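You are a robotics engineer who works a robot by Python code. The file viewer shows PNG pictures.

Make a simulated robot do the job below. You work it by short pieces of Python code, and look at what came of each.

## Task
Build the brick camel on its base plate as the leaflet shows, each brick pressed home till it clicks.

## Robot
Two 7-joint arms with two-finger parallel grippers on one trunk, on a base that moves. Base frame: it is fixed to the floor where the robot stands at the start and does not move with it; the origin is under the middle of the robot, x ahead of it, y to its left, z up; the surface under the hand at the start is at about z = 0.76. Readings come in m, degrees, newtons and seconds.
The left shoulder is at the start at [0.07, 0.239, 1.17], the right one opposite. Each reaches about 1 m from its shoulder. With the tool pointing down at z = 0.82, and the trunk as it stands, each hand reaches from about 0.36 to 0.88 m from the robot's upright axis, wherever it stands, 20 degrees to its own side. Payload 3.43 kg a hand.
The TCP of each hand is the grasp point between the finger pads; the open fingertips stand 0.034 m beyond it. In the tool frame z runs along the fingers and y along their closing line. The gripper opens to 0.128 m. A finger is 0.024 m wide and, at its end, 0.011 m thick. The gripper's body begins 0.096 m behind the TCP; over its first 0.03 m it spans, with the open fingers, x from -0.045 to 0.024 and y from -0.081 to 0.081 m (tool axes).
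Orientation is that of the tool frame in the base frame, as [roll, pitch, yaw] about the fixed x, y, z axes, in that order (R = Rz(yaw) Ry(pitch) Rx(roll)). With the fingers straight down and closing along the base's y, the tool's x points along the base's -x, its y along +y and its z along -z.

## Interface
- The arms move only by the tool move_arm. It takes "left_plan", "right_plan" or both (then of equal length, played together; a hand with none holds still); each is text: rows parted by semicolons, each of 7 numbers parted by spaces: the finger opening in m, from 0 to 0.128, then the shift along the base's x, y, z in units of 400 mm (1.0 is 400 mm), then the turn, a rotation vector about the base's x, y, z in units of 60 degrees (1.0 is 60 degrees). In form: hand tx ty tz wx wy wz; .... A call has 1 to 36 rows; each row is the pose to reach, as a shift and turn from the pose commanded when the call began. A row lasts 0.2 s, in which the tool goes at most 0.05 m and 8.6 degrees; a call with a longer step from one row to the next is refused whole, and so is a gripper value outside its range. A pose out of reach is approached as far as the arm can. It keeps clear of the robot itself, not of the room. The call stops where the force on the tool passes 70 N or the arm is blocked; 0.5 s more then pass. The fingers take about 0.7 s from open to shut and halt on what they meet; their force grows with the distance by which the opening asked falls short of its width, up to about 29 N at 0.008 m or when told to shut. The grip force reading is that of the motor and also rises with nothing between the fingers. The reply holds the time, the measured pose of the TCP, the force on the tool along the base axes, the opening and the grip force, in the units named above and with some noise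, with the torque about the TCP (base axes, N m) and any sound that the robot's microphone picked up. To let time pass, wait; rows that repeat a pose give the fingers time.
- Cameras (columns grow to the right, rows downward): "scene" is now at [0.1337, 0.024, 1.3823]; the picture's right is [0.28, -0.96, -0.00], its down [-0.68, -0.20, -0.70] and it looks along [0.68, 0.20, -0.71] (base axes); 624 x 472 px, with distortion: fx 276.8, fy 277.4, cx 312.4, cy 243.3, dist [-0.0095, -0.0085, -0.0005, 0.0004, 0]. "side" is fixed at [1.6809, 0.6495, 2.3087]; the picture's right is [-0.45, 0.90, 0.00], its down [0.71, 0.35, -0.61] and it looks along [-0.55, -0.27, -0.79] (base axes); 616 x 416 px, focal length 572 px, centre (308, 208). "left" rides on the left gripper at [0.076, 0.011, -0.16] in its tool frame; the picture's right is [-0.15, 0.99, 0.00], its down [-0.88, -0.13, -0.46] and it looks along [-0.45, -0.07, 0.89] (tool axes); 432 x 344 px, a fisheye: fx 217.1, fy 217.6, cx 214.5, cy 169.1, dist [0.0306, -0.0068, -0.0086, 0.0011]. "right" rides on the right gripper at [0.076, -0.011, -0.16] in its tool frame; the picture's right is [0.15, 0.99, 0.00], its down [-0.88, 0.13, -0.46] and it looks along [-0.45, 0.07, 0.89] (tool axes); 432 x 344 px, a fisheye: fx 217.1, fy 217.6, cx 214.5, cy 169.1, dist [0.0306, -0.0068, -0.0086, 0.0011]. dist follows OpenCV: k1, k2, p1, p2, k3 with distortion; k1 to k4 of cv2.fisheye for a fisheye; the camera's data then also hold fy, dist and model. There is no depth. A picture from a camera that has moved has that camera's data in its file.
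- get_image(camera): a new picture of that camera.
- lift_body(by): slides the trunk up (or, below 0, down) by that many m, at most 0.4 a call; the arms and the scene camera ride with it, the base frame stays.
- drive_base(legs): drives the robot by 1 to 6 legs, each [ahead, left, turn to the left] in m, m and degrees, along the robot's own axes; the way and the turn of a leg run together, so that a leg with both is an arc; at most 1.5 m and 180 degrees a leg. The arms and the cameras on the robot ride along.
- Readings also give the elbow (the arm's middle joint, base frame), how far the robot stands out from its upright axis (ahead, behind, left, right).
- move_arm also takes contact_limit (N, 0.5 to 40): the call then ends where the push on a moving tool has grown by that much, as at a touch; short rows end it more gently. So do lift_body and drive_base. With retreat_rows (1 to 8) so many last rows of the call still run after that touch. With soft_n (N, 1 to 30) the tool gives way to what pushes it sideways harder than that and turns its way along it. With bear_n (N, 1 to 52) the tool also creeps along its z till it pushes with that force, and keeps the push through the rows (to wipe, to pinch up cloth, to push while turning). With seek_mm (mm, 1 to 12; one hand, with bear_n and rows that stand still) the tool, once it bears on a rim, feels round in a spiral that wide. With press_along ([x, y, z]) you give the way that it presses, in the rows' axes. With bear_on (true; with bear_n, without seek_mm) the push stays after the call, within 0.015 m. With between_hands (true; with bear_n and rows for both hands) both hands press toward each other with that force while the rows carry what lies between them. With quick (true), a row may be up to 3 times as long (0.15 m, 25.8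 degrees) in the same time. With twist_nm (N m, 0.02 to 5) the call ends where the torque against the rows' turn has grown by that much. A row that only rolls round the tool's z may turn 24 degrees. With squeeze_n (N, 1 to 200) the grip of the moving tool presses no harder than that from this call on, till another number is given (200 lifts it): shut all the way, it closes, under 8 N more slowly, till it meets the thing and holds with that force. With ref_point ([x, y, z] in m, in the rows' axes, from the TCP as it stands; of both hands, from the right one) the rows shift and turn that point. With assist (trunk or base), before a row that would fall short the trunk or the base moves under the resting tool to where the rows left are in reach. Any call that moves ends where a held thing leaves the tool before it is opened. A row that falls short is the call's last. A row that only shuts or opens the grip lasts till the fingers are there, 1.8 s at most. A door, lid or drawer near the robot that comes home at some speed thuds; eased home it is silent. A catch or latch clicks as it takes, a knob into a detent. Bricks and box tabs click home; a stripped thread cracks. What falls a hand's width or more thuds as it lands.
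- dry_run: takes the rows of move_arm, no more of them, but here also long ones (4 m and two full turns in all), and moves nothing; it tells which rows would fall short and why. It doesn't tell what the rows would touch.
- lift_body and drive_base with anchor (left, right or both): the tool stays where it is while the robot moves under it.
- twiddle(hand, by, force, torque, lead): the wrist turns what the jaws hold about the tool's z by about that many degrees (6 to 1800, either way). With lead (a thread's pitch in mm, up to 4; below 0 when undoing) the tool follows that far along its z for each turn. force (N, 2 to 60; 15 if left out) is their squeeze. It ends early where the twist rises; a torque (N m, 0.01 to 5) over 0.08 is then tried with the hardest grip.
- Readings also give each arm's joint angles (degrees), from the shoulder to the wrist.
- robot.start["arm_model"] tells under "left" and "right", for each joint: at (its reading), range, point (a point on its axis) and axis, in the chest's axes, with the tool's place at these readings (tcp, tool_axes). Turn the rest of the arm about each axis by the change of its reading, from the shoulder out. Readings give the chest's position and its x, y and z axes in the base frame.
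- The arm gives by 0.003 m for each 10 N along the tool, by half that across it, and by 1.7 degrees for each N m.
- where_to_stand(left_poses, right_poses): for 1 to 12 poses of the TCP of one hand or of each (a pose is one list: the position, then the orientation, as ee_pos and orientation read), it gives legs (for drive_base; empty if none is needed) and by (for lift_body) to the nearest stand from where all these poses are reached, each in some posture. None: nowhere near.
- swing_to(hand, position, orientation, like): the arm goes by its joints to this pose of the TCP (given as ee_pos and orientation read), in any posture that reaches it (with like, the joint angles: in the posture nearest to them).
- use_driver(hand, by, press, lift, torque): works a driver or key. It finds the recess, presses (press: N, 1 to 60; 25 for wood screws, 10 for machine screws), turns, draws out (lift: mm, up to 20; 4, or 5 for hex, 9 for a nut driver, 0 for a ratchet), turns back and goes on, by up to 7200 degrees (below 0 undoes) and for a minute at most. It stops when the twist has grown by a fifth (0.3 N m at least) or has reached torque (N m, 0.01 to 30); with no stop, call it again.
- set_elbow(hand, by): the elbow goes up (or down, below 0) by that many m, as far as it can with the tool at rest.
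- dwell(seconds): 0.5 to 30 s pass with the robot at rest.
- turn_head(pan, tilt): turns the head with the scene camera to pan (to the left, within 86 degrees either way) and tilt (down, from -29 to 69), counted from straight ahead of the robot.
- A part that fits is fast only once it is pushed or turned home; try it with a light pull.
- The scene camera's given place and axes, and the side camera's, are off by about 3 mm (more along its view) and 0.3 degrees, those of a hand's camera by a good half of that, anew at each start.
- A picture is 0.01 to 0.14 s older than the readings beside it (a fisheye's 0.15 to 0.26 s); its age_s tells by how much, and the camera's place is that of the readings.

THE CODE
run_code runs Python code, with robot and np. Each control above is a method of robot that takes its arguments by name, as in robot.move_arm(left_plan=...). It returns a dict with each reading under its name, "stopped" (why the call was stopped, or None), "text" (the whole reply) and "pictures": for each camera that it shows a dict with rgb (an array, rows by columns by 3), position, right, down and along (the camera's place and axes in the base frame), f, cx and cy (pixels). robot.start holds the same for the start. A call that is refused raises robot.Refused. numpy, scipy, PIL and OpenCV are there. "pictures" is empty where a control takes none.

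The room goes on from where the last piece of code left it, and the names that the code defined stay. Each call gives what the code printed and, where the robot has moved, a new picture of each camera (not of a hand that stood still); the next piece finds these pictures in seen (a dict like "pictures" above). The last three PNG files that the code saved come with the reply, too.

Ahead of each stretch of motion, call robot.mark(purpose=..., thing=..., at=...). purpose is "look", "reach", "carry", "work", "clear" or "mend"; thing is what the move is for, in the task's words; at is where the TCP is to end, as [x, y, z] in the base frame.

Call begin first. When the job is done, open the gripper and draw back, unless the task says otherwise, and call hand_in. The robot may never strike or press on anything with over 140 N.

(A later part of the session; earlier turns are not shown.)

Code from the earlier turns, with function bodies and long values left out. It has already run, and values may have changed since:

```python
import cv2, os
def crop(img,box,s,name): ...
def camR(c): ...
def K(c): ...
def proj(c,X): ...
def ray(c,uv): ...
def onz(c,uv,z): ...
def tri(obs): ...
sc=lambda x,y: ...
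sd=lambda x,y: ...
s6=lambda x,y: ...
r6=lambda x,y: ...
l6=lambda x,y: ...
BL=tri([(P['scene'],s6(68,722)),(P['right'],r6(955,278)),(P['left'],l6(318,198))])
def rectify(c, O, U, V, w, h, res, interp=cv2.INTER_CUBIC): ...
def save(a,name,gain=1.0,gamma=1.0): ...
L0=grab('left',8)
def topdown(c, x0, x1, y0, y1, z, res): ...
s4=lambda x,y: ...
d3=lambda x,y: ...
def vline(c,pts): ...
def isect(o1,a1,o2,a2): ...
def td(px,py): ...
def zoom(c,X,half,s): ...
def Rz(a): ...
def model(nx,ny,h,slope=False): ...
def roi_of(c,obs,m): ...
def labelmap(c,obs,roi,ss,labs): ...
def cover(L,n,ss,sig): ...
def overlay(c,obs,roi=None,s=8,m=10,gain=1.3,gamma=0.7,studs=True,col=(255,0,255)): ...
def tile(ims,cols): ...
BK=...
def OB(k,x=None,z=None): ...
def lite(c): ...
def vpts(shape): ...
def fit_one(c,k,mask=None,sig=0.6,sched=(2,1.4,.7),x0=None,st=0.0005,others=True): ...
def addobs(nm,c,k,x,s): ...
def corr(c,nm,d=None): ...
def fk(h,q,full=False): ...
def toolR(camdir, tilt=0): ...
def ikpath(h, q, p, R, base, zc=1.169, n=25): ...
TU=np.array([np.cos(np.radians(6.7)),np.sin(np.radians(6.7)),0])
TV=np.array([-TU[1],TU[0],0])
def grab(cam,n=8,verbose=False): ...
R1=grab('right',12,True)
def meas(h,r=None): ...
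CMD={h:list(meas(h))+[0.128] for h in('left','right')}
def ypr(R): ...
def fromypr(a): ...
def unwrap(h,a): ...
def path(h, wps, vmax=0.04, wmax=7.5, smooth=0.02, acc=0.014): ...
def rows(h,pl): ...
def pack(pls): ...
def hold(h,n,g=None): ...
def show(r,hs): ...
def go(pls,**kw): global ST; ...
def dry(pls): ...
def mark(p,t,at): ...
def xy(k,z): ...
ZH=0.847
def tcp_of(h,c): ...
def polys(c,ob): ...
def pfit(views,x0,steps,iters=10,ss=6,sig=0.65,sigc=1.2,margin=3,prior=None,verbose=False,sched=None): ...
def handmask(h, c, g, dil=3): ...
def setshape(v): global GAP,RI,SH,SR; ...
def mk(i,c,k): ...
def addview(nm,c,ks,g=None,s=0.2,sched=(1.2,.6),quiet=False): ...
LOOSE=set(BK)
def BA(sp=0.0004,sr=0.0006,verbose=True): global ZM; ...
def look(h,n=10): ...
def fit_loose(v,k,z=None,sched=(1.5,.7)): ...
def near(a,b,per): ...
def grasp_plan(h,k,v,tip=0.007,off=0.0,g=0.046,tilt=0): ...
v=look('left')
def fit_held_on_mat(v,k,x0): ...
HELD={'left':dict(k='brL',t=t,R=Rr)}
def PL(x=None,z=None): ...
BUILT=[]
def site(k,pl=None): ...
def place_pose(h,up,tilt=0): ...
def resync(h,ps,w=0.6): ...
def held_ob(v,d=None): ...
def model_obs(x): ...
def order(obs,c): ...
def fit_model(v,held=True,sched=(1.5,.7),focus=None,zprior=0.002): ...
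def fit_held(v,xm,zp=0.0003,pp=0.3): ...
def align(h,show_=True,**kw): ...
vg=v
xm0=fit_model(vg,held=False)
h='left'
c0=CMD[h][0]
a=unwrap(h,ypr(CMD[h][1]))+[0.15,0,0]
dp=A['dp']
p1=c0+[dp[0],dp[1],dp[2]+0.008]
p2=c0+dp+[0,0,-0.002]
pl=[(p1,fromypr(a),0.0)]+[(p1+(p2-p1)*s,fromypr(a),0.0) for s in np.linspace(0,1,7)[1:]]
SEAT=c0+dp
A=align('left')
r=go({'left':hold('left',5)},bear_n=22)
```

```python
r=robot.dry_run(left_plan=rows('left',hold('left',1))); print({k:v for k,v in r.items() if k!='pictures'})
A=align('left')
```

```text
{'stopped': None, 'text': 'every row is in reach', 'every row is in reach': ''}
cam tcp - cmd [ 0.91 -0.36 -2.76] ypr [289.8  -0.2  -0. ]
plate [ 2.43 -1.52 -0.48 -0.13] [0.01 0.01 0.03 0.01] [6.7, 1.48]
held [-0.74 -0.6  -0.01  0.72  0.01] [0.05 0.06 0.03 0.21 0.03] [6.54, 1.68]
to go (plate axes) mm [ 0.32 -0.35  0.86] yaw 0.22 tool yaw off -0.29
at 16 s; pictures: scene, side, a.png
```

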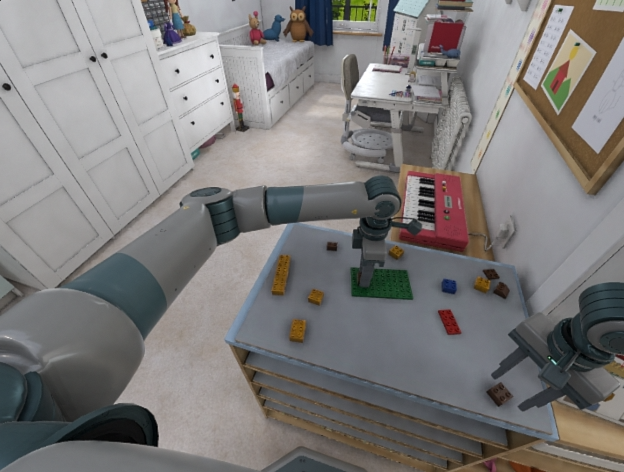

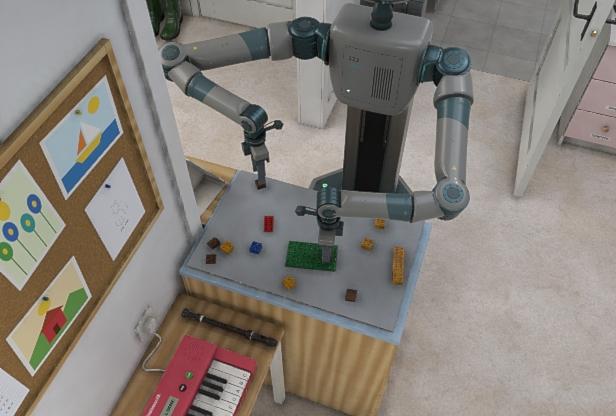

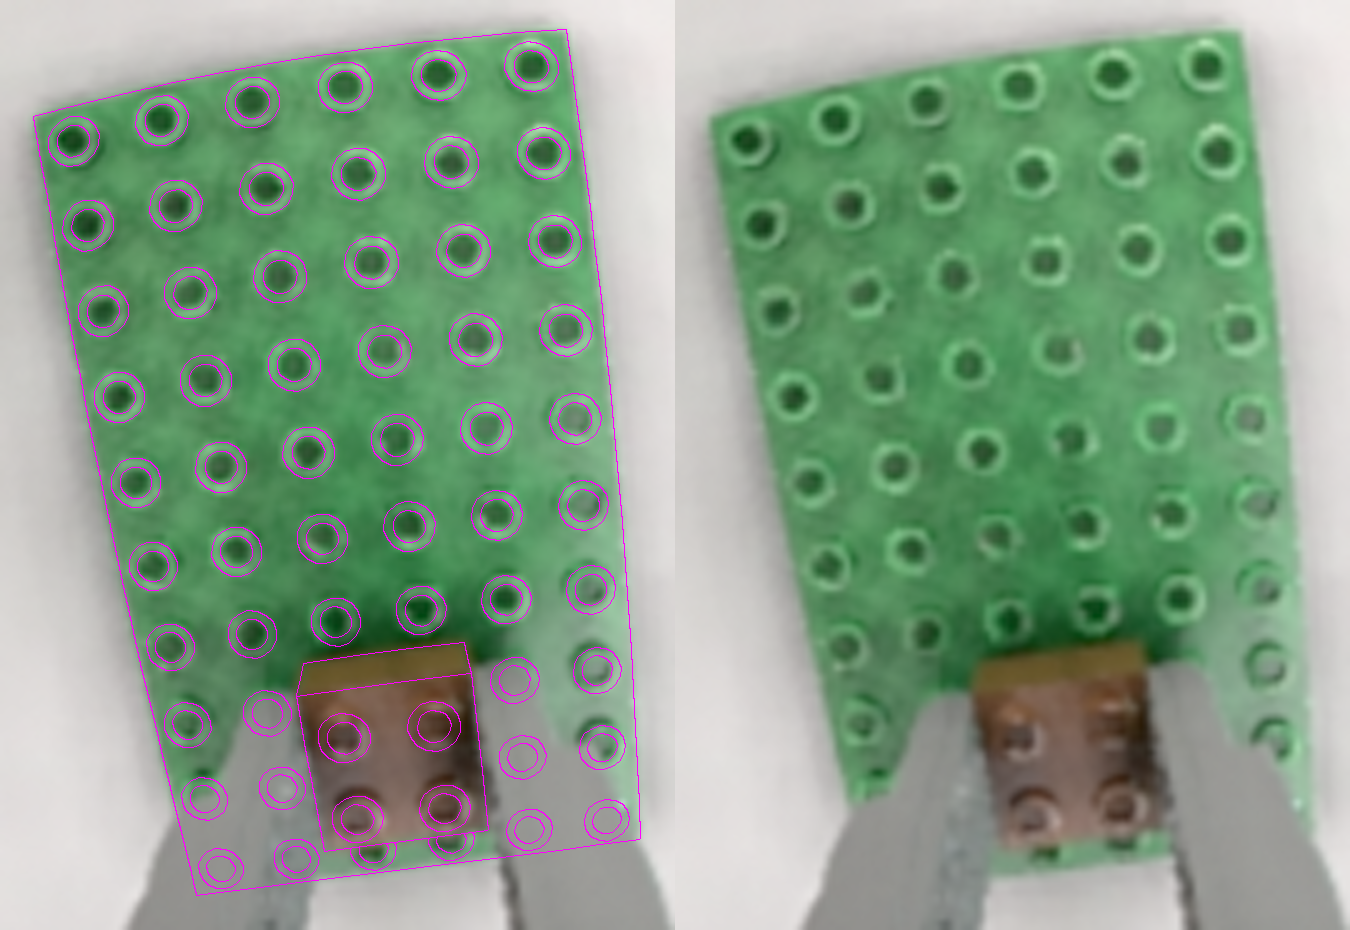

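```python
r=robot.dwell(seconds=0.5); ST=r; show(r,['left']); print(r['left_mean force'])
```

```text
left p [0.773  0.2663 0.8171] ypr [289.9  -0.1  -0.1] err mm [ 0.2  1.8 -0.9] F [-2.7, 2.0, 21.2] T [0.01, 0.11, -0.06] open 0.0306 grip 28.8 
   q [71.2, 16.7, -80.4, 90.7, -108.0, 94.1, -5.1] elbow uvz [0.662 0.484 1.041]
t 16.0 stopped None chest z 1.1708 []
[-2.48, 2.97, 21.34]
at 16 s; pictures: scene, side
```

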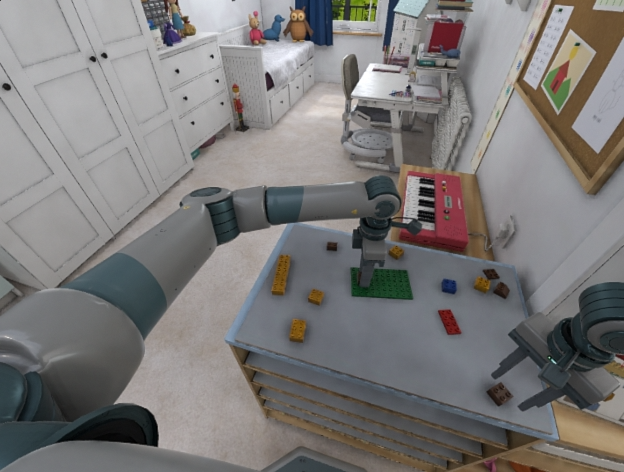

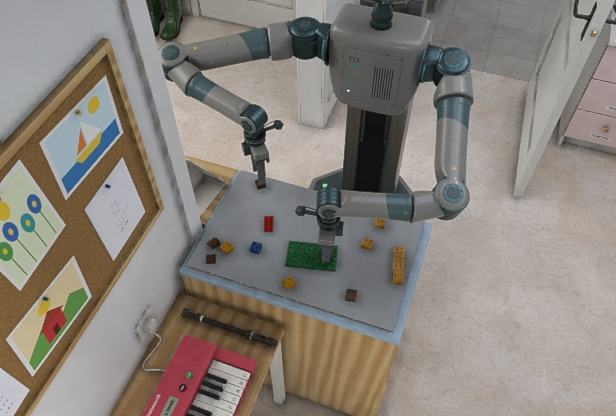

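```python
BK['plate'][1:4]=[0.7893,0.2202,-70.5]
def release_rows(h,g=0.046,F=None):
    # the call left the aim under the tool by the arm's give: ease off first, then open
    p,R=meas(h); F=ST[h+'_contact_force'][2] if F is None else F
    CMD[h][0]=np.array([CMD[h][0][0],CMD[h][0][1],p[2]-0.0003*F])
    q=CMD[h][0]+[0,0,0.0003*F-0.0006]; return [(q,CMD[h][1],0.0),(q,CMD[h][1],g)]
def chain(h,pre,wps,**kw):
    sv=CMD[h]; CMD[h]=[pre[-1][0],pre[-1][1],pre[-1][2]]
    try: pl=path(h,wps,**kw)
    finally: CMD[h]=sv
    return pre+pl
h='left'; BUILT.append('brL'); HELD.pop(h)
pre=release_rows(h); c0=pre[-1][0]; tg=xy('yL',ZH)
pl=chain(h,pre,[(c0+[0,0,0.04],None,None),(tg+[0.015,-0.012,0.012],(273,0,0),0.05),(tg,(271.5,0,0),0.05)])
mark('clear','brown 2x2 brick (hind foot)',pl[3][0])
r=go({h:pl[:2]})
mark('reach','yellow 2x2 brick (hind leg)',tg)
r=go({h:pl[2:]})
```

```text
left p [0.773  0.2652 0.8127] ypr [290.    0.   -0.1] err mm [ 0.2  0.7 -3.8] F [1.2, 0.9, 4.1] T [0.0, 0.01, 0.01] open 0.0456 grip 0.0 
   q [71.1, 16.8, -80.5, 91.0, -108.2, 93.9, -4.8] elbow uvz [0.662 0.484 1.037]
t 16.7 stopped None chest z 1.1691 ["left joints allow a turn about the tool's z of: [170.0, -190.0]"]
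left p [0.6705 0.3649 0.8433] ypr [271.4   0.    0.1] err mm [-1.4  2.6 -3.7] F [0.6, -0.4, -0.5] T [-0.02, 0.0, 0.01] open 0.0504 grip 0.0 
   q [71.0, 34.6, -80.1, 116.8, -104.7, 95.9, -15.4] elbow uvz [0.614 0.609 1.053]
t 18.9 stopped None chest z 1.1693 ["left joints allow a turn about the tool's z of: [160.0, -190.0]"]
at 19 s; pictures: scene, left, side
```

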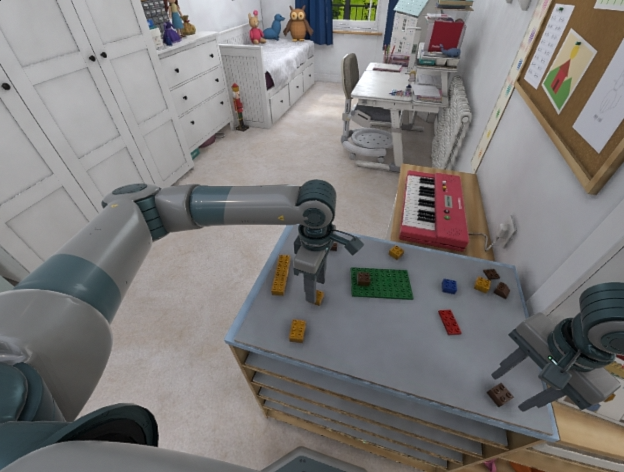

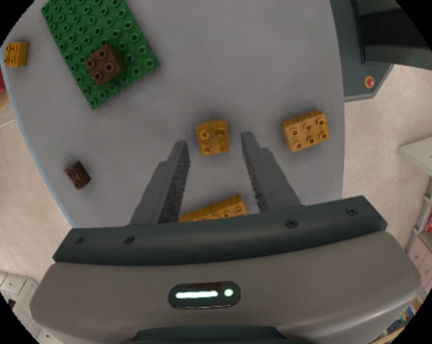

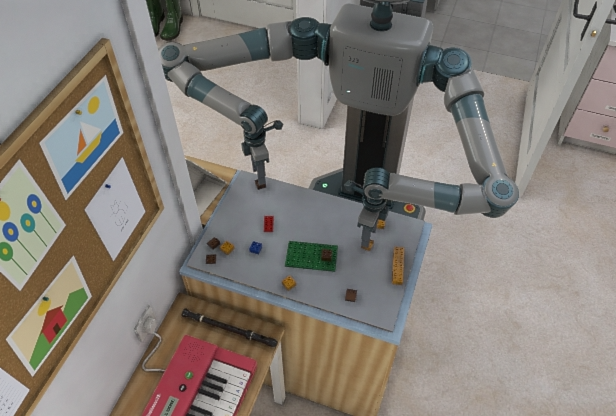

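```python
vL=look('left'); print((vL['p']-CMD['left'][0])*1000)
resync('left',[vL['p'],meas('left')[0]],1.0)
xm=fit_model(vL,held=False)
save(overlay(vL['cc'],order(model_obs(xm),vL['cc']),s=7,m=4,gain=1.8),'a.png')
ZM=0.7682
h='right'; v=look(h); print((v['p']-CMD[h][0])*1000,(meas(h)[0]-CMD[h][0])*1000)
resync(h,[v['p'],meas(h)[0],np.array([0.6042,-0.0703,0.8462])],0.8)
pl,tgt,xg=grasp_plan(h,'brN',v,tip=0.008)
mark('reach','brown 2x2 brick (front foot)',tgt)
r=go({h:pl+[(pl[-1][0],pl[-1][1],0.0)]})
```

```text
[-1.0332  0.3441 -5.1468]
resync [-1.2133  1.4508 -4.4234]
plate [ 0.5  -1.27 -0.65  0.2 ] [0.02 0.01 0.03 0.01] [5.21, 1.31]
[-0.2379 -1.0968 -0.6266] [ 0.5517 -0.9004  0.1   ]
resync [ 0.4441 -0.5327 -0.3538]
fit brN [ 1.06  0.35 -0.12] [4.8, 0.64]
shift [  2.4794   2.0205 -36.4462] turn 0.2435535484281104
right p [ 0.6037 -0.0695  0.8116] ypr [137.7  -0.2  -0. ] err mm [-2.1 -0.7  1.4] F [0.1, 0.3, -0.2] T [0.02, 0.01, 0.02] open 0.0306 grip 28.7 
   q [78.4, 62.7, -100.7, 137.3, -109.4, 79.8, -54.2] elbow uvz [ 0.485 -0.455  1.118]
t 20.7 stopped None chest z 1.17 ["right joints allow a turn about the tool's z of: [230.0, -120.0]"]
at 21 s; pictures: scene, right, side, a.png
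```

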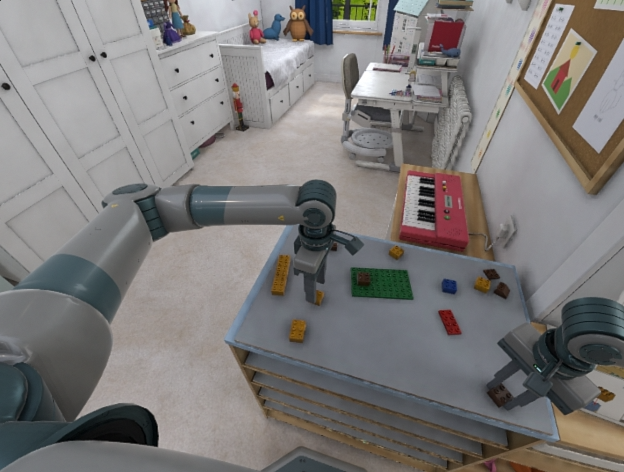

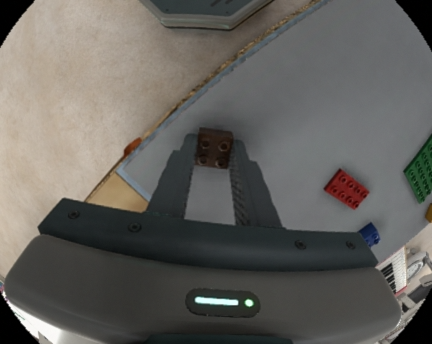

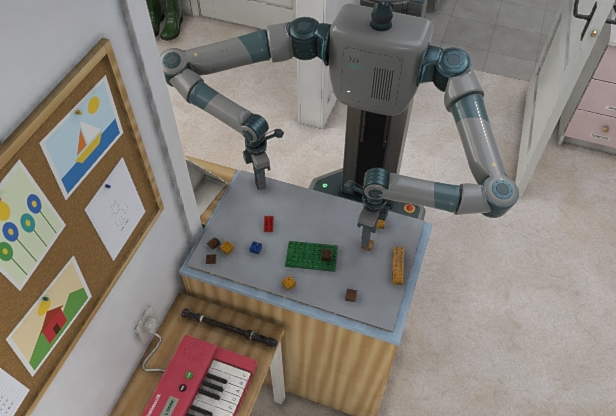

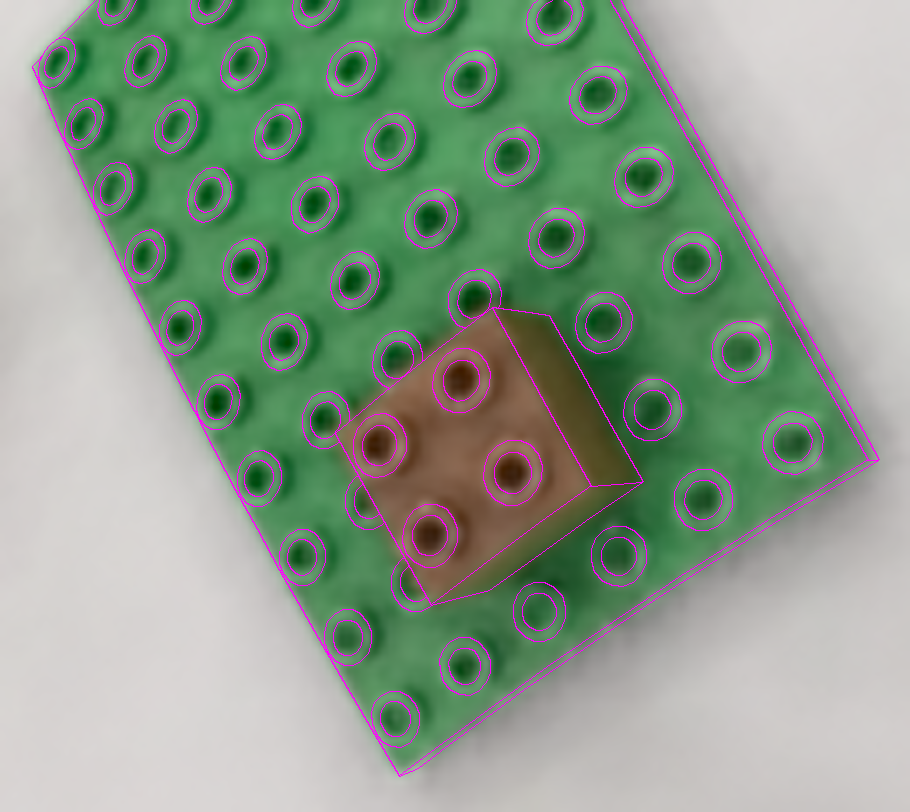

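```python
def hand_spheres(h,p,R):
    s=1 if h=='left' else -1
    S=[([0.085,s*0.012,-0.17],0.033),([0.05,s*0.006,-0.18],0.02),([0,0,-0.19],0.05),([0,0,-0.24],0.062)]
    S+=[([-0.01,y,-0.125],0.043) for y in(-0.055,-0.02,0.02,0.055)]+[([0,y,z],0.017) for y in(-0.03,0.03) for z in(0.02,-0.02,-0.06)]
    return np.array([p+R@c for c,_ in S]),np.array([r for _,r in S])
def arm_spheres(h,p,R,el=None):
    C,r=hand_spheres(h,p,R); w=p+R@[0,0,-0.236]
    if el is None: el=ikpath(h,ST[h+'_joint angles'],p,R,(0.1745,0.174,6.85),n=6)[2][3]
    return np.vstack([C,[w+(el-w)*t for t in np.linspace(0.15,1,8)]]),np.r_[r,np.linspace(0.045,0.062,8)]
def clearance(h,pl):
    o='left' if h=='right' else 'right'; C2,r2=arm_spheres(o,CMD[o][0],CMD[o][1],np.array(ST[o+'_elbow'])); out=[];wl=[]
    for p,R,g in pl:
        C,r=arm_spheres(h,p,R); out.append((np.linalg.norm(C[:,None]-C2[None],axis=2)-r[:,None]-r2[None]).min())
        u=C@TU; v=C@TV; z=C[:,2]
        dw=np.hypot(np.maximum(0.82-u,0),np.maximum(v+0.253,0))-r
        t=np.clip(((u-0.615)*0.14+(z-0.77)*0.26)/(0.14**2+0.26**2),0,1); dl=np.sqrt((u-0.615-0.14*t)**2+(z-0.77-0.26*t)**2+np.maximum(v+0.26,0)**2)-r
        wl.append((dw.min(),dl.min()))
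    print('clearance to other arm %.3f, wall %.3f, leaflet %.3f'%(min(out),*np.min(wl,0)))
def take(h,k,xg,zt=None):
    LOOSE.discard(k); v=look(h); print('cam tcp - cmd',((v['p']-CMD[h][0])*1000).round(2),'read',((meas(h)[0]-CMD[h][0])*1000).round(2))
    zt=(CMD[h][0][2]*2+v['p'][2]+meas(h)[0][2])/4-ZM if zt is None else zt
    m=handmask(h,v['c'],0.032,dil=1); cc=v['cc']; z=v['p'][2]-zt
    oth=[OB(j,None,z) for j in LOOSE if np.hypot(BK[j][1]-BK[k][1],BK[j][2]-BK[k][2])<0.07 and j!='plate']
    x,sd_,rms=pfit([(lambda x:(cc,oth+[OB(k,x,z)]),m,[k])],xg,[3e-4,3e-4,np.degrees(3e-4/(0.008*BK[k][0][0]))],sched=[1.5,.7])
    o=OB(k,x,z); t=(o['p']-v['p'])@v['R']; Rr=v['R'].T@o['R']
    print('moved',((x-xg)*[1000,1000,1]).round(2),'in tool',(t*1000).round(2),'rel yaw',np.degrees(np.arctan2(Rr[1,0],Rr[0,0])).round(2),rms)
    HELD[h]=dict(k=k,t=t,R=Rr); save(overlay(cc,[o],s=8,m=12,gain=2),'b.png'); return v
h='right'; v=take(h,'brN',xg)
p,a=place_pose(h,0.012); c0=CMD[h][0]
pl=path(h,[(c0+[0,0,0.03],None,None),((c0+p)/2+[0,0,0.04],(123,0,0),None),(p+[0,0,0.025],a,None),(p,a,None)])
clearance(h,pl); dry({h:pl})
```

```text
cam tcp - cmd [-3.81 -1.68  1.11] read [-2.07 -0.69  1.4 ]
moved [-2.   -1.27 -0.  ] in tool [-1.22  0.64 42.62] rel yaw 90.12 [6.85, 1.09]
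clearance to other arm 0.031, wall 0.087, leaflet 0.059
{'right': 12} every row is in reach
at 21 s; pictures: scene, side, b.png
```

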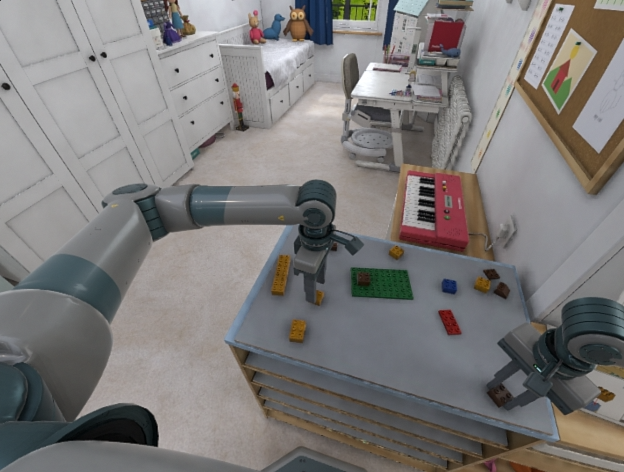

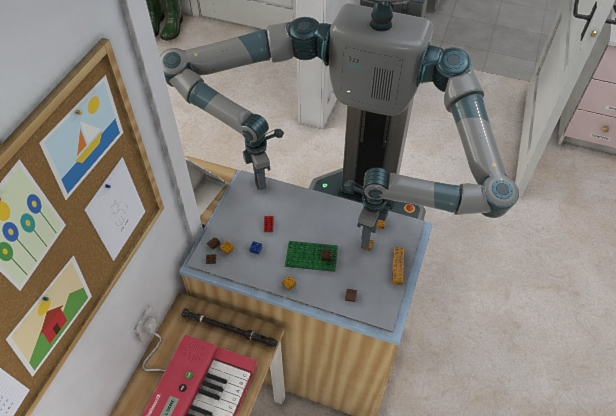

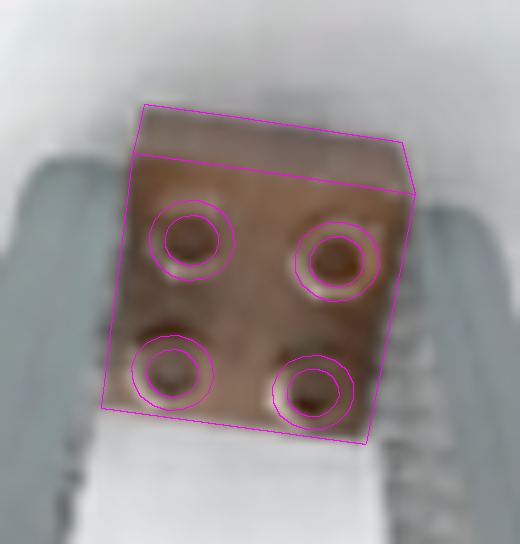

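```python
mark('carry','brown 2x2 brick (front foot)',p)
r=go({h:pl})
A=align(h)
```

```text
right p [0.8035 0.1761 0.8291] ypr [109.6  -0.   -0.1] err mm [-0.8  0.2 -0.1] F [-0.7, -0.5, -0.1] T [0.0, -0.01, -0.02] open 0.0306 grip 28.7 
   q [82.5, 22.6, -94.1, 91.7, -97.5, 83.2, -33.0] elbow uvz [ 0.668 -0.222  1.111]
t 24.4 stopped None chest z 1.168 ["right joints allow a turn about the tool's z of: [220.0, -130.0]"]
cam tcp - cmd [-1.6  -0.08 -1.1 ] ypr [109.69  -0.07  -0.08]
plate [-0.43 -1.05 -0.23  0.13] [0.01 0.01 0.03 0.01] [5.59, 1.85]
held [0.17 0.08 0.   0.19 0.  ] [0.05 0.05 0.03 0.2  0.03] [6.58, 1.31]
to go (plate axes) mm [  1.54   0.74 -11.13] yaw 0.25 tool yaw off -0.06
at 24 s; pictures: scene, right, side, a.png
```

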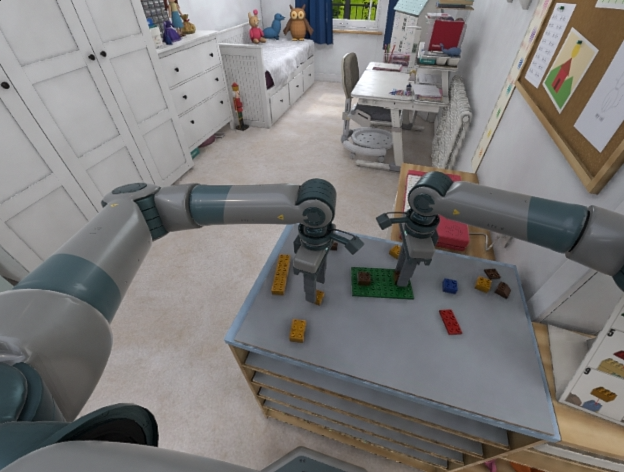

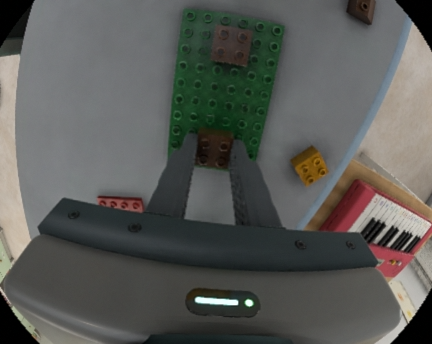

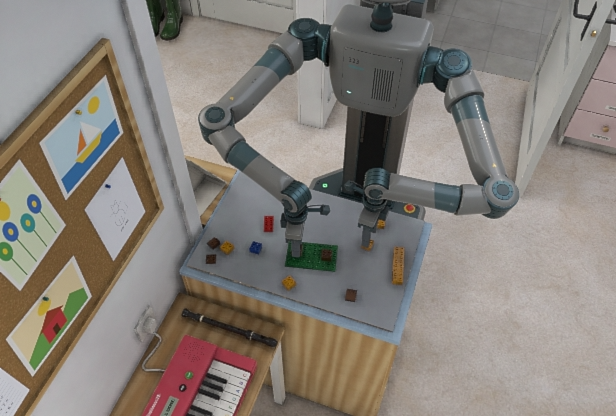

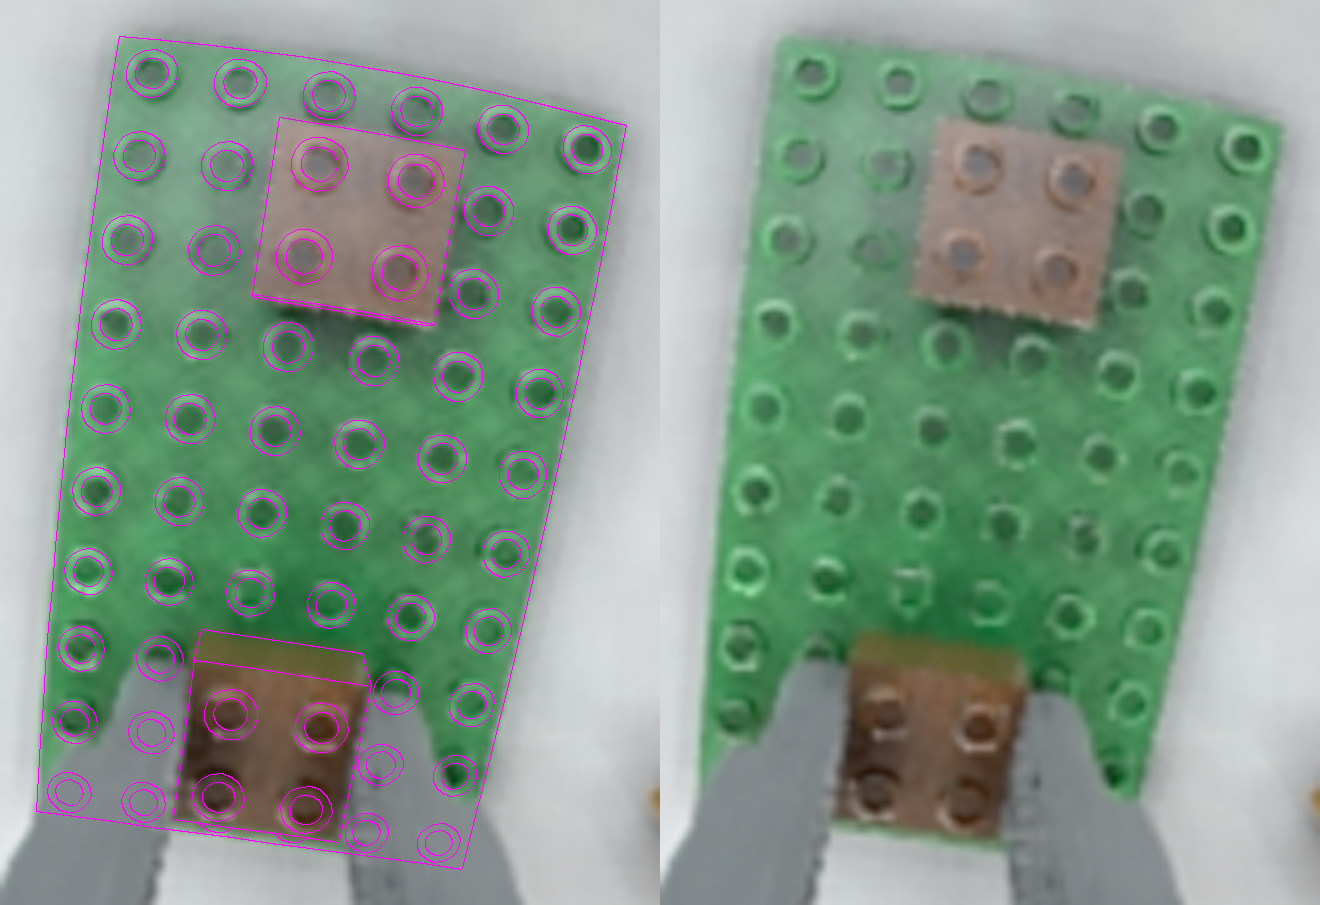

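```python
def lower(h,A,name,stop=0.003,dyaw=None):
    global SEAT
    c0=CMD[h][0]; dp=A['dp']; dyaw=(A['xm'][3]-ypr(A['v']['R'])[0]+45)%90-45 if dyaw is None else dyaw
    R=Rz(dyaw)@CMD[h][1]; SEAT=c0+dp; zs=max(-dp[2]-0.002,0.007)
    pl=[(SEAT+[0,0,z],R,0.0) for z in(zs,(zs+stop)/2+0.001,stop)]
    mark('carry',name,SEAT+[0,0,stop]); return go({h:pl})
def press(h,name,F=20,n=5):
    mark('work',name,SEAT); r=go({h:hold(h,n)},bear_n=F); return 'click' in r['text']
name='brown 2x2 brick (front foot)'
r=lower(h,A,name); A2=align(h,show_=False)
if np.linalg.norm(A2['dp'][:2])<0.0008:
    print('click',press(h,name)); A3=align(h)
```

```text
right p [0.8045 0.1735 0.8221] ypr [109.6   0.    0. ] err mm [-1.  -1.2  1. ] F [1.4, 0.2, 0.2] T [-0.02, 0.0, 0.01] open 0.0306 grip 29.2 
   q [81.9, 22.7, -94.4, 91.3, -98.0, 82.7, -33.4] elbow uvz [ 0.667 -0.222  1.108]
t 25.5 stopped None chest z 1.168 ["right joints allow a turn about the tool's z of: [210.0, -130.0]"]
cam tcp - cmd [-2.37 -1.33  0.24] ypr [109.73  -0.05   0.04]
plate [-1.06 -1.12 -0.37  0.16] [0.01 0.01 0.03 0.01] [5.86, 2.1]
held [ 0.15  0.11 -0.    0.02  0.01] [0.04 0.05 0.03 0.18 0.03] [6.76, 1.45]
to go (plate axes) mm [-1.11  0.62 -4.48] yaw 0.08 tool yaw off -0.07
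at 25 s; pictures: scene, right, side
```

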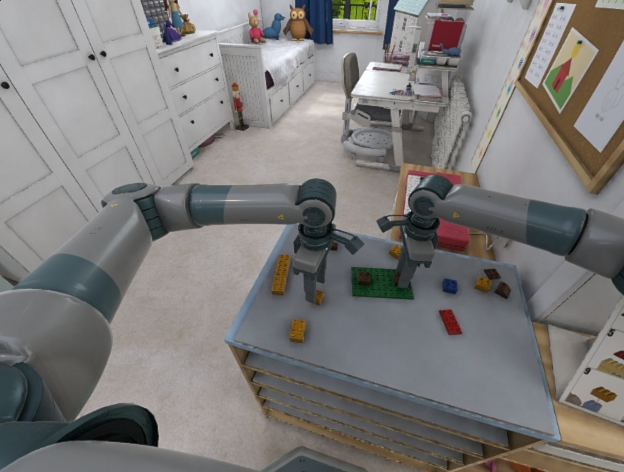

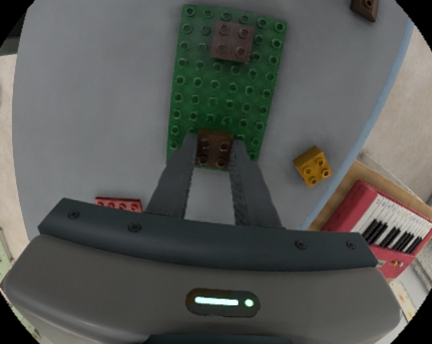

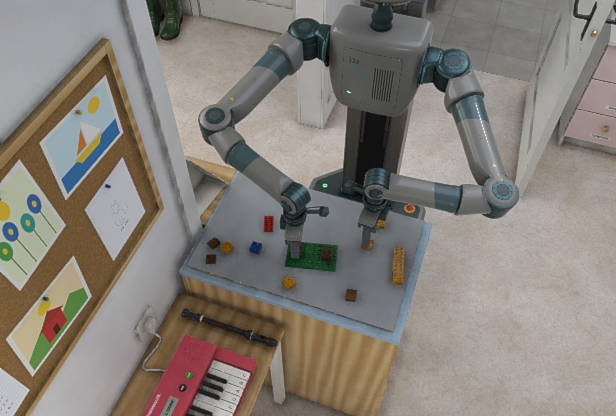

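```python
def nudge(h,A,name,stop=0.0028):
    global SEAT
    c0=CMD[h][0]; dp=A['dp']; SEAT=c0+dp; R=CMD[h][1]
    pl=[(c0+[dp[0],dp[1],0],R,0.0),(SEAT+[0,0,min(stop,-dp[2])],R,0.0)]
    mark('carry',name,pl[-1][0]); return go({h:pl})
r=nudge(h,A2,name); A2=align(h,show_=False)
if np.linalg.norm(A2['dp'][:2])<0.0009:
    print('click',press(h,name)); A3=align(h)
```

```text
right p [0.8053 0.1741 0.8211] ypr [109.6   0.    0. ] err mm [-0.4 -1.8  1.7] F [-0.9, -0.7, 2.3] T [-0.03, 0.04, 0.01] open 0.0306 grip 29.5 
   q [81.9, 22.5, -94.4, 91.0, -98.0, 82.6, -33.4] elbow uvz [ 0.668 -0.219  1.103]
t 26.1 stopped None chest z 1.1681 ["right joints allow a turn about the tool's z of: [210.0, -130.0]"]
cam tcp - cmd [-1.66 -0.67  1.26] ypr [109.71  -0.02  -0.04]
plate [-0.41  0.23  0.26  0.12] [0.01 0.01 0.03 0.01] [5.85, 2.06]
held [ 0.08  0.08 -0.    0.06  0.  ] [0.04 0.05 0.03 0.18 0.03] [6.41, 1.45]
to go (plate axes) mm [-0.75  0.1  -3.2 ] yaw 0.09 tool yaw off -0.09
right p [0.8048 0.1738 0.8174] ypr [109.6  -0.   -0.1] err mm [-0.9 -2.1 -2. ] F [-2.8, -3.0, 18.3] T [-0.08, 0.13, 0.02] open 0.0306 grip 29.0 
   q [81.5, 22.3, -94.5, 90.4, -98.3, 82.3, -33.8] elbow uvz [ 0.666 -0.217  1.1  ]
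t 27.2 stopped None chest z 1.1669 ["right joints allow a turn about the tool's z of: [210.0, -130.0]", 'heard: click']
click True
cam tcp - cmd [-2.99 -1.89 -1.55] ypr [109.7    0.04  -0.09]
plate [-1.9  -1.64  1.68  0.17] [0.01 0.01 0.03 0.01] [5.97, 2.04]
held [ 0.    0.17 -0.01  0.28 -0.  ] [0.05 0.05 0.03 0.2  0.03] [6.76, 1.38]
to go (plate axes) mm [-0.32 -0.35  1.03] yaw 0.36 tool yaw off -0.04
at 27 s; pictures: scene, right, side, a.png
```

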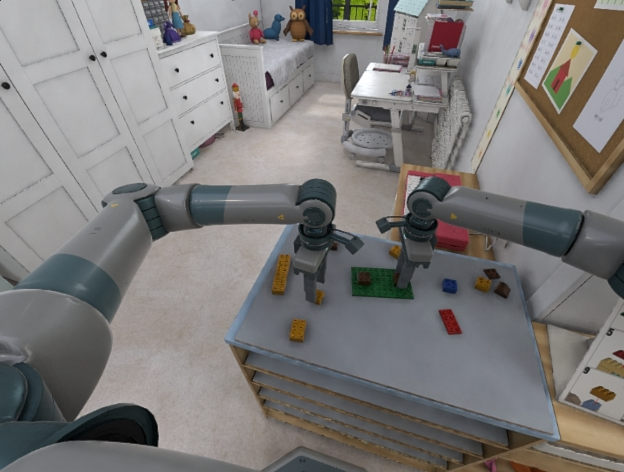

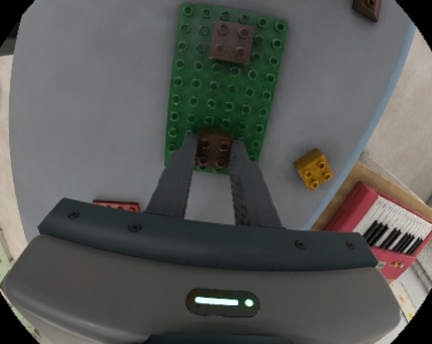

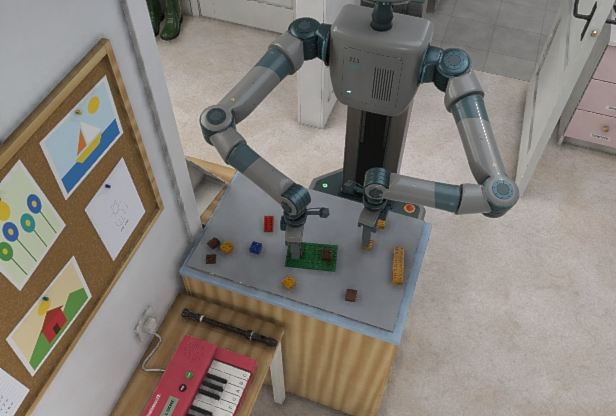

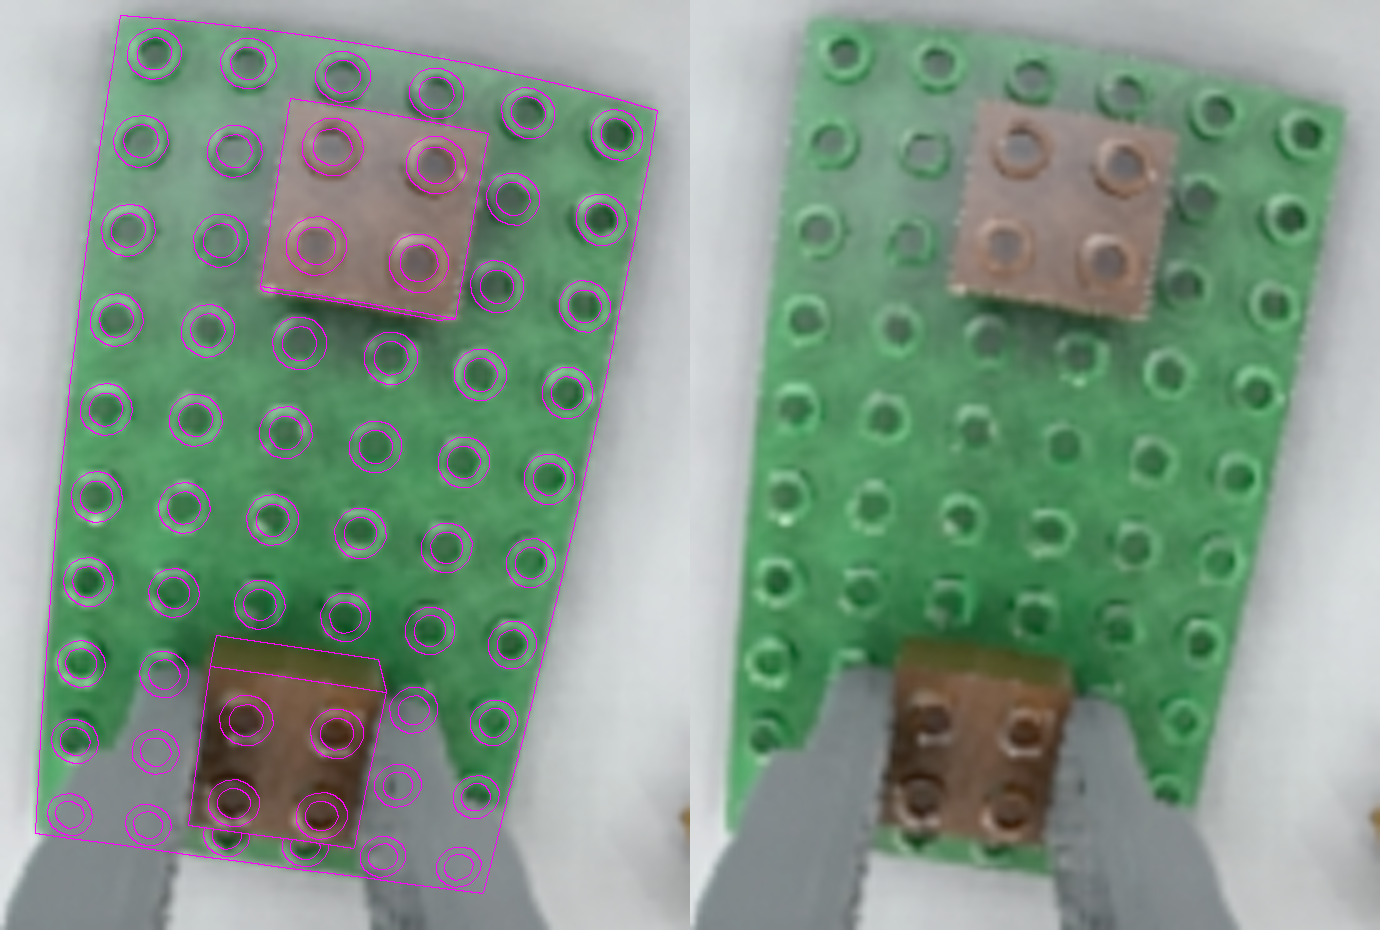

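```python
cc=corr(R1,'right'); a=overlay(cc,[],roi=(0,20,130,260),s=5,gain=1.3)
def uvz(u,v,z): return u*TU+v*TV+np.array([0,0,z])
def draw(a,c,pts,roi,s,col):
    q=(proj(c,pts)-roi[:2]+.5)*s; cv2.polylines(a,[np.round(q).astype(np.int32)],False,col,1)
a=np.ascontiguousarray(a)
draw(a,cc,[uvz(0.82,-0.253,z) for z in np.linspace(0.76,1.2,20)],np.array([0,20]),5,(255,0,0))
draw(a,cc,[uvz(0.885,-0.253,z) for z in np.linspace(0.76,1.2,20)],np.array([0,20]),5,(0,0,255))
draw(a,cc,[uvz(0.615+0.14*t,-0.26,0.77+0.26*t) for t in np.linspace(0,1,20)],np.array([0,20]),5,(0,255,0))
save(a,'a.png')
d=ray(corr(L0,'left'),[l6(190,830)])[0]; o=corr(L0,'left')['position']; t=(-0.265-o@TV)/(d@TV); X=o+d*t; print(X@TU,X@TV,X[2], BL[0]@TU,BL[0]@TV)
```

```text
0.7559142355084876 -0.265 1.0297250562759994 0.6145461690305022 -0.25892978503581204
at 27 s; pictures: a.png
```

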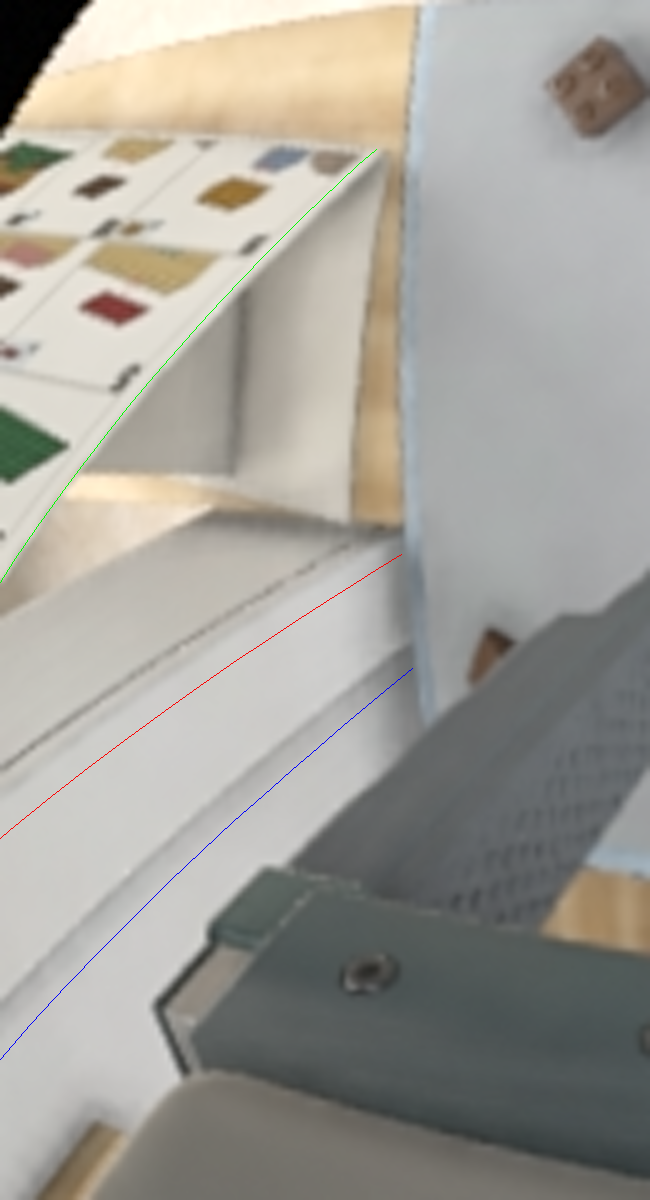

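```python
KZ=0.00046
def release_rows(h,g=0.046):
    p,R=meas(h); F=ST[h+'_contact_force'][2]
    CMD[h][0]=np.array([CMD[h][0][0],CMD[h][0][1],p[2]-0.0003-KZ*F])
    q=CMD[h][0]+[0,0,KZ*F-0.0003]; return [(q,CMD[h][1],0.0),(q,CMD[h][1],g)]
def let_go(h,name,g=0.046):
    BUILT.append(HELD.pop(h)['k']); pre=release_rows(h,g); mark('clear',name,pre[-1][0]); go({h:pre})
    d=meas(h)[0]-CMD[h][0]; CMD[h][0]=CMD[h][0]+0.7*d
h='right'; let_go(h,name); c0=CMD[h][0]
tg=np.array([0.86,0.035,0.865])
pl=path(h,[(c0+[0,0,0.04],None,None),(tg,(90,0,0),0.044)]); clearance(h,pl)
mark('reach','yellow 2x2 brick (front leg)',tg); r=go({h:pl})
r=robot.set_elbow(hand='right',by=0.13); ST=r; show(r,['right'])
```

```text
right p [0.8048 0.1753 0.8159] ypr [109.6   0.    0. ] err mm [-0.9 -0.6 -0.9] F [0.0, -0.1, -0.6] T [0.0, -0.01, 0.0] open 0.0454 grip 0.1 
   q [81.5, 22.4, -94.5, 90.8, -98.4, 82.4, -33.5] elbow uvz [ 0.667 -0.22   1.101]
t 28.1 stopped None chest z 1.1667 ["right joints allow a turn about the tool's z of: [210.0, -130.0]"]
clearance to other arm 0.043, wall 0.047, leaflet 0.053
right p [0.8606 0.0336 0.8655] ypr [90.1 -0.1  0. ] err mm [ 0.6 -1.4  0.5] F [-0.5, 0.1, 0.2] T [0.0, 0.0, 0.01] open 0.0441 grip 0.0 
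   q [84.7, 36.4, -91.1, 89.1, -94.4, 85.6, -30.3] elbow uvz [ 0.626 -0.315  1.134]
t 30.1 stopped None chest z 1.1672 ["right joints allow a turn about the tool's z of: [200.0, -140.0]"]
right p [0.8606 0.0336 0.865 ] ypr [90.  -0.1 -0.1] err mm [ 0.6 -1.4 -0. ] F [0.3, 0.2, 0.1] T [-0.02, 0.06, 0.0] open 0.0441 grip 0.1 
   q [107.7, 28.9, -130.5, 89.1, -71.8, 59.7, -33.4] elbow uvz [ 0.638 -0.271  1.267]
t 31.9 stopped None chest z 1.1677 []
at 32 s; pictures: scene, right, side
```

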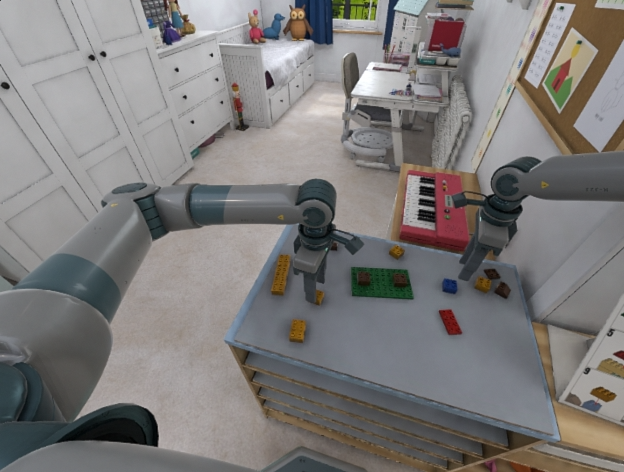

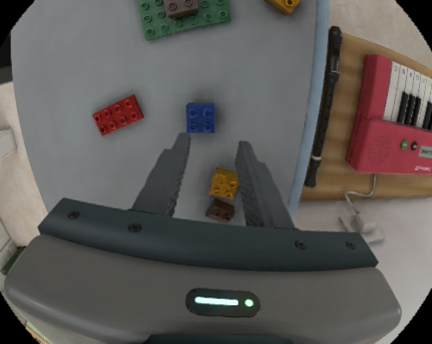

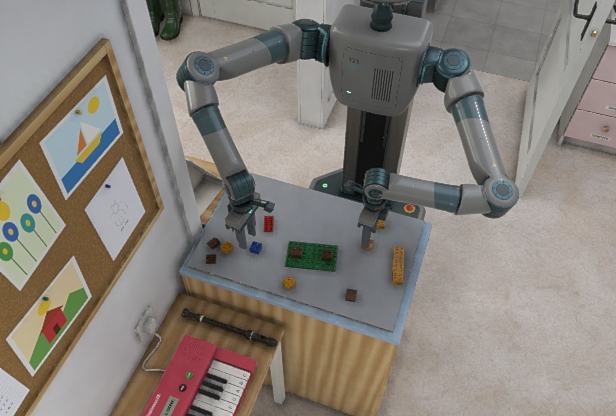

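```python
h='right'; v=look(h)
for k in('yR','blue','red','slR'):
    x=fit_loose(v,k)
tg=xy('yR',ZH); pl=path(h,[(tg+[-0.004,0.01,0.005],(83,0,0),0.042),(tg,(82.2,0,0),0.042)]); clearance(h,pl)
mark('reach','yellow 2x2 brick (front leg)',tg); r=go({h:pl})
h='left'; v=look(h); pl,tgt,xg=grasp_plan(h,'yL',v,tip=0.0075)
name='yellow 2x2 brick (hind leg)'; mark('reach',name,tgt)
r=go({h:pl+[(pl[-1][0],pl[-1][1],0.0)]})
v=take(h,'yL',xg)
```

```text
fit yR [-0.37 -1.82  0.03] [5.7, 1.85]
fit blue [-0.09 -1.96  0.41] [4.22, 1.09]
fit red [ 0.03 -2.04 -0.05] [5.4, 1.63]
fit slR [-0.68 -1.74 -1.24] [3.75, 1.3]
clearance to other arm 0.190, wall 0.016, leaflet 0.083
right p [ 0.8856 -0.0352  0.847 ] ypr [82.2 -0.  -0.1] err mm [ 0.6 -1.3 -0. ] F [1.0, -0.2, -0.3] T [0.0, 0.03, -0.02] open 0.0424 grip 0.1 
   q [102.3, 36.3, -125.1, 84.5, -76.5, 63.7, -33.5] elbow uvz [ 0.62  -0.321  1.228]
t 33.9 stopped None chest z 1.1685 ["right joints allow a turn about the tool's z of: [210.0, -140.0]"]
fit yL [ 2.41 -0.01 -0.59] [5.87, 2.5]
shift [  2.8594  -1.3319 -32.8766] turn -0.43204428335565126
left p [0.6735 0.3631 0.8115] ypr [271.    0.1  -0.1] err mm [-0.   0.6  1.8] F [0.3, 0.7, -0.4] T [-0.02, 0.02, -0.01] open 0.0307 grip 28.4 
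   q [68.7, 34.2, -81.8, 115.0, -107.8, 93.7, -17.1] elbow uvz [0.611 0.607 1.038]
t 35.8 stopped None chest z 1.1685 ["left joints allow a turn about the tool's z of: [160.0, -200.0]"]
cam tcp - cmd [-0.14 -0.32 -1.28] read [-0.04  0.64  1.8 ]
moved [ 0.15 -0.06 -0.54] in tool [-0.15 -1.16 41.63] rel yaw -89.51 [9.28, 3.79]
at 36 s; pictures: scene, right, left, side, b.png
```

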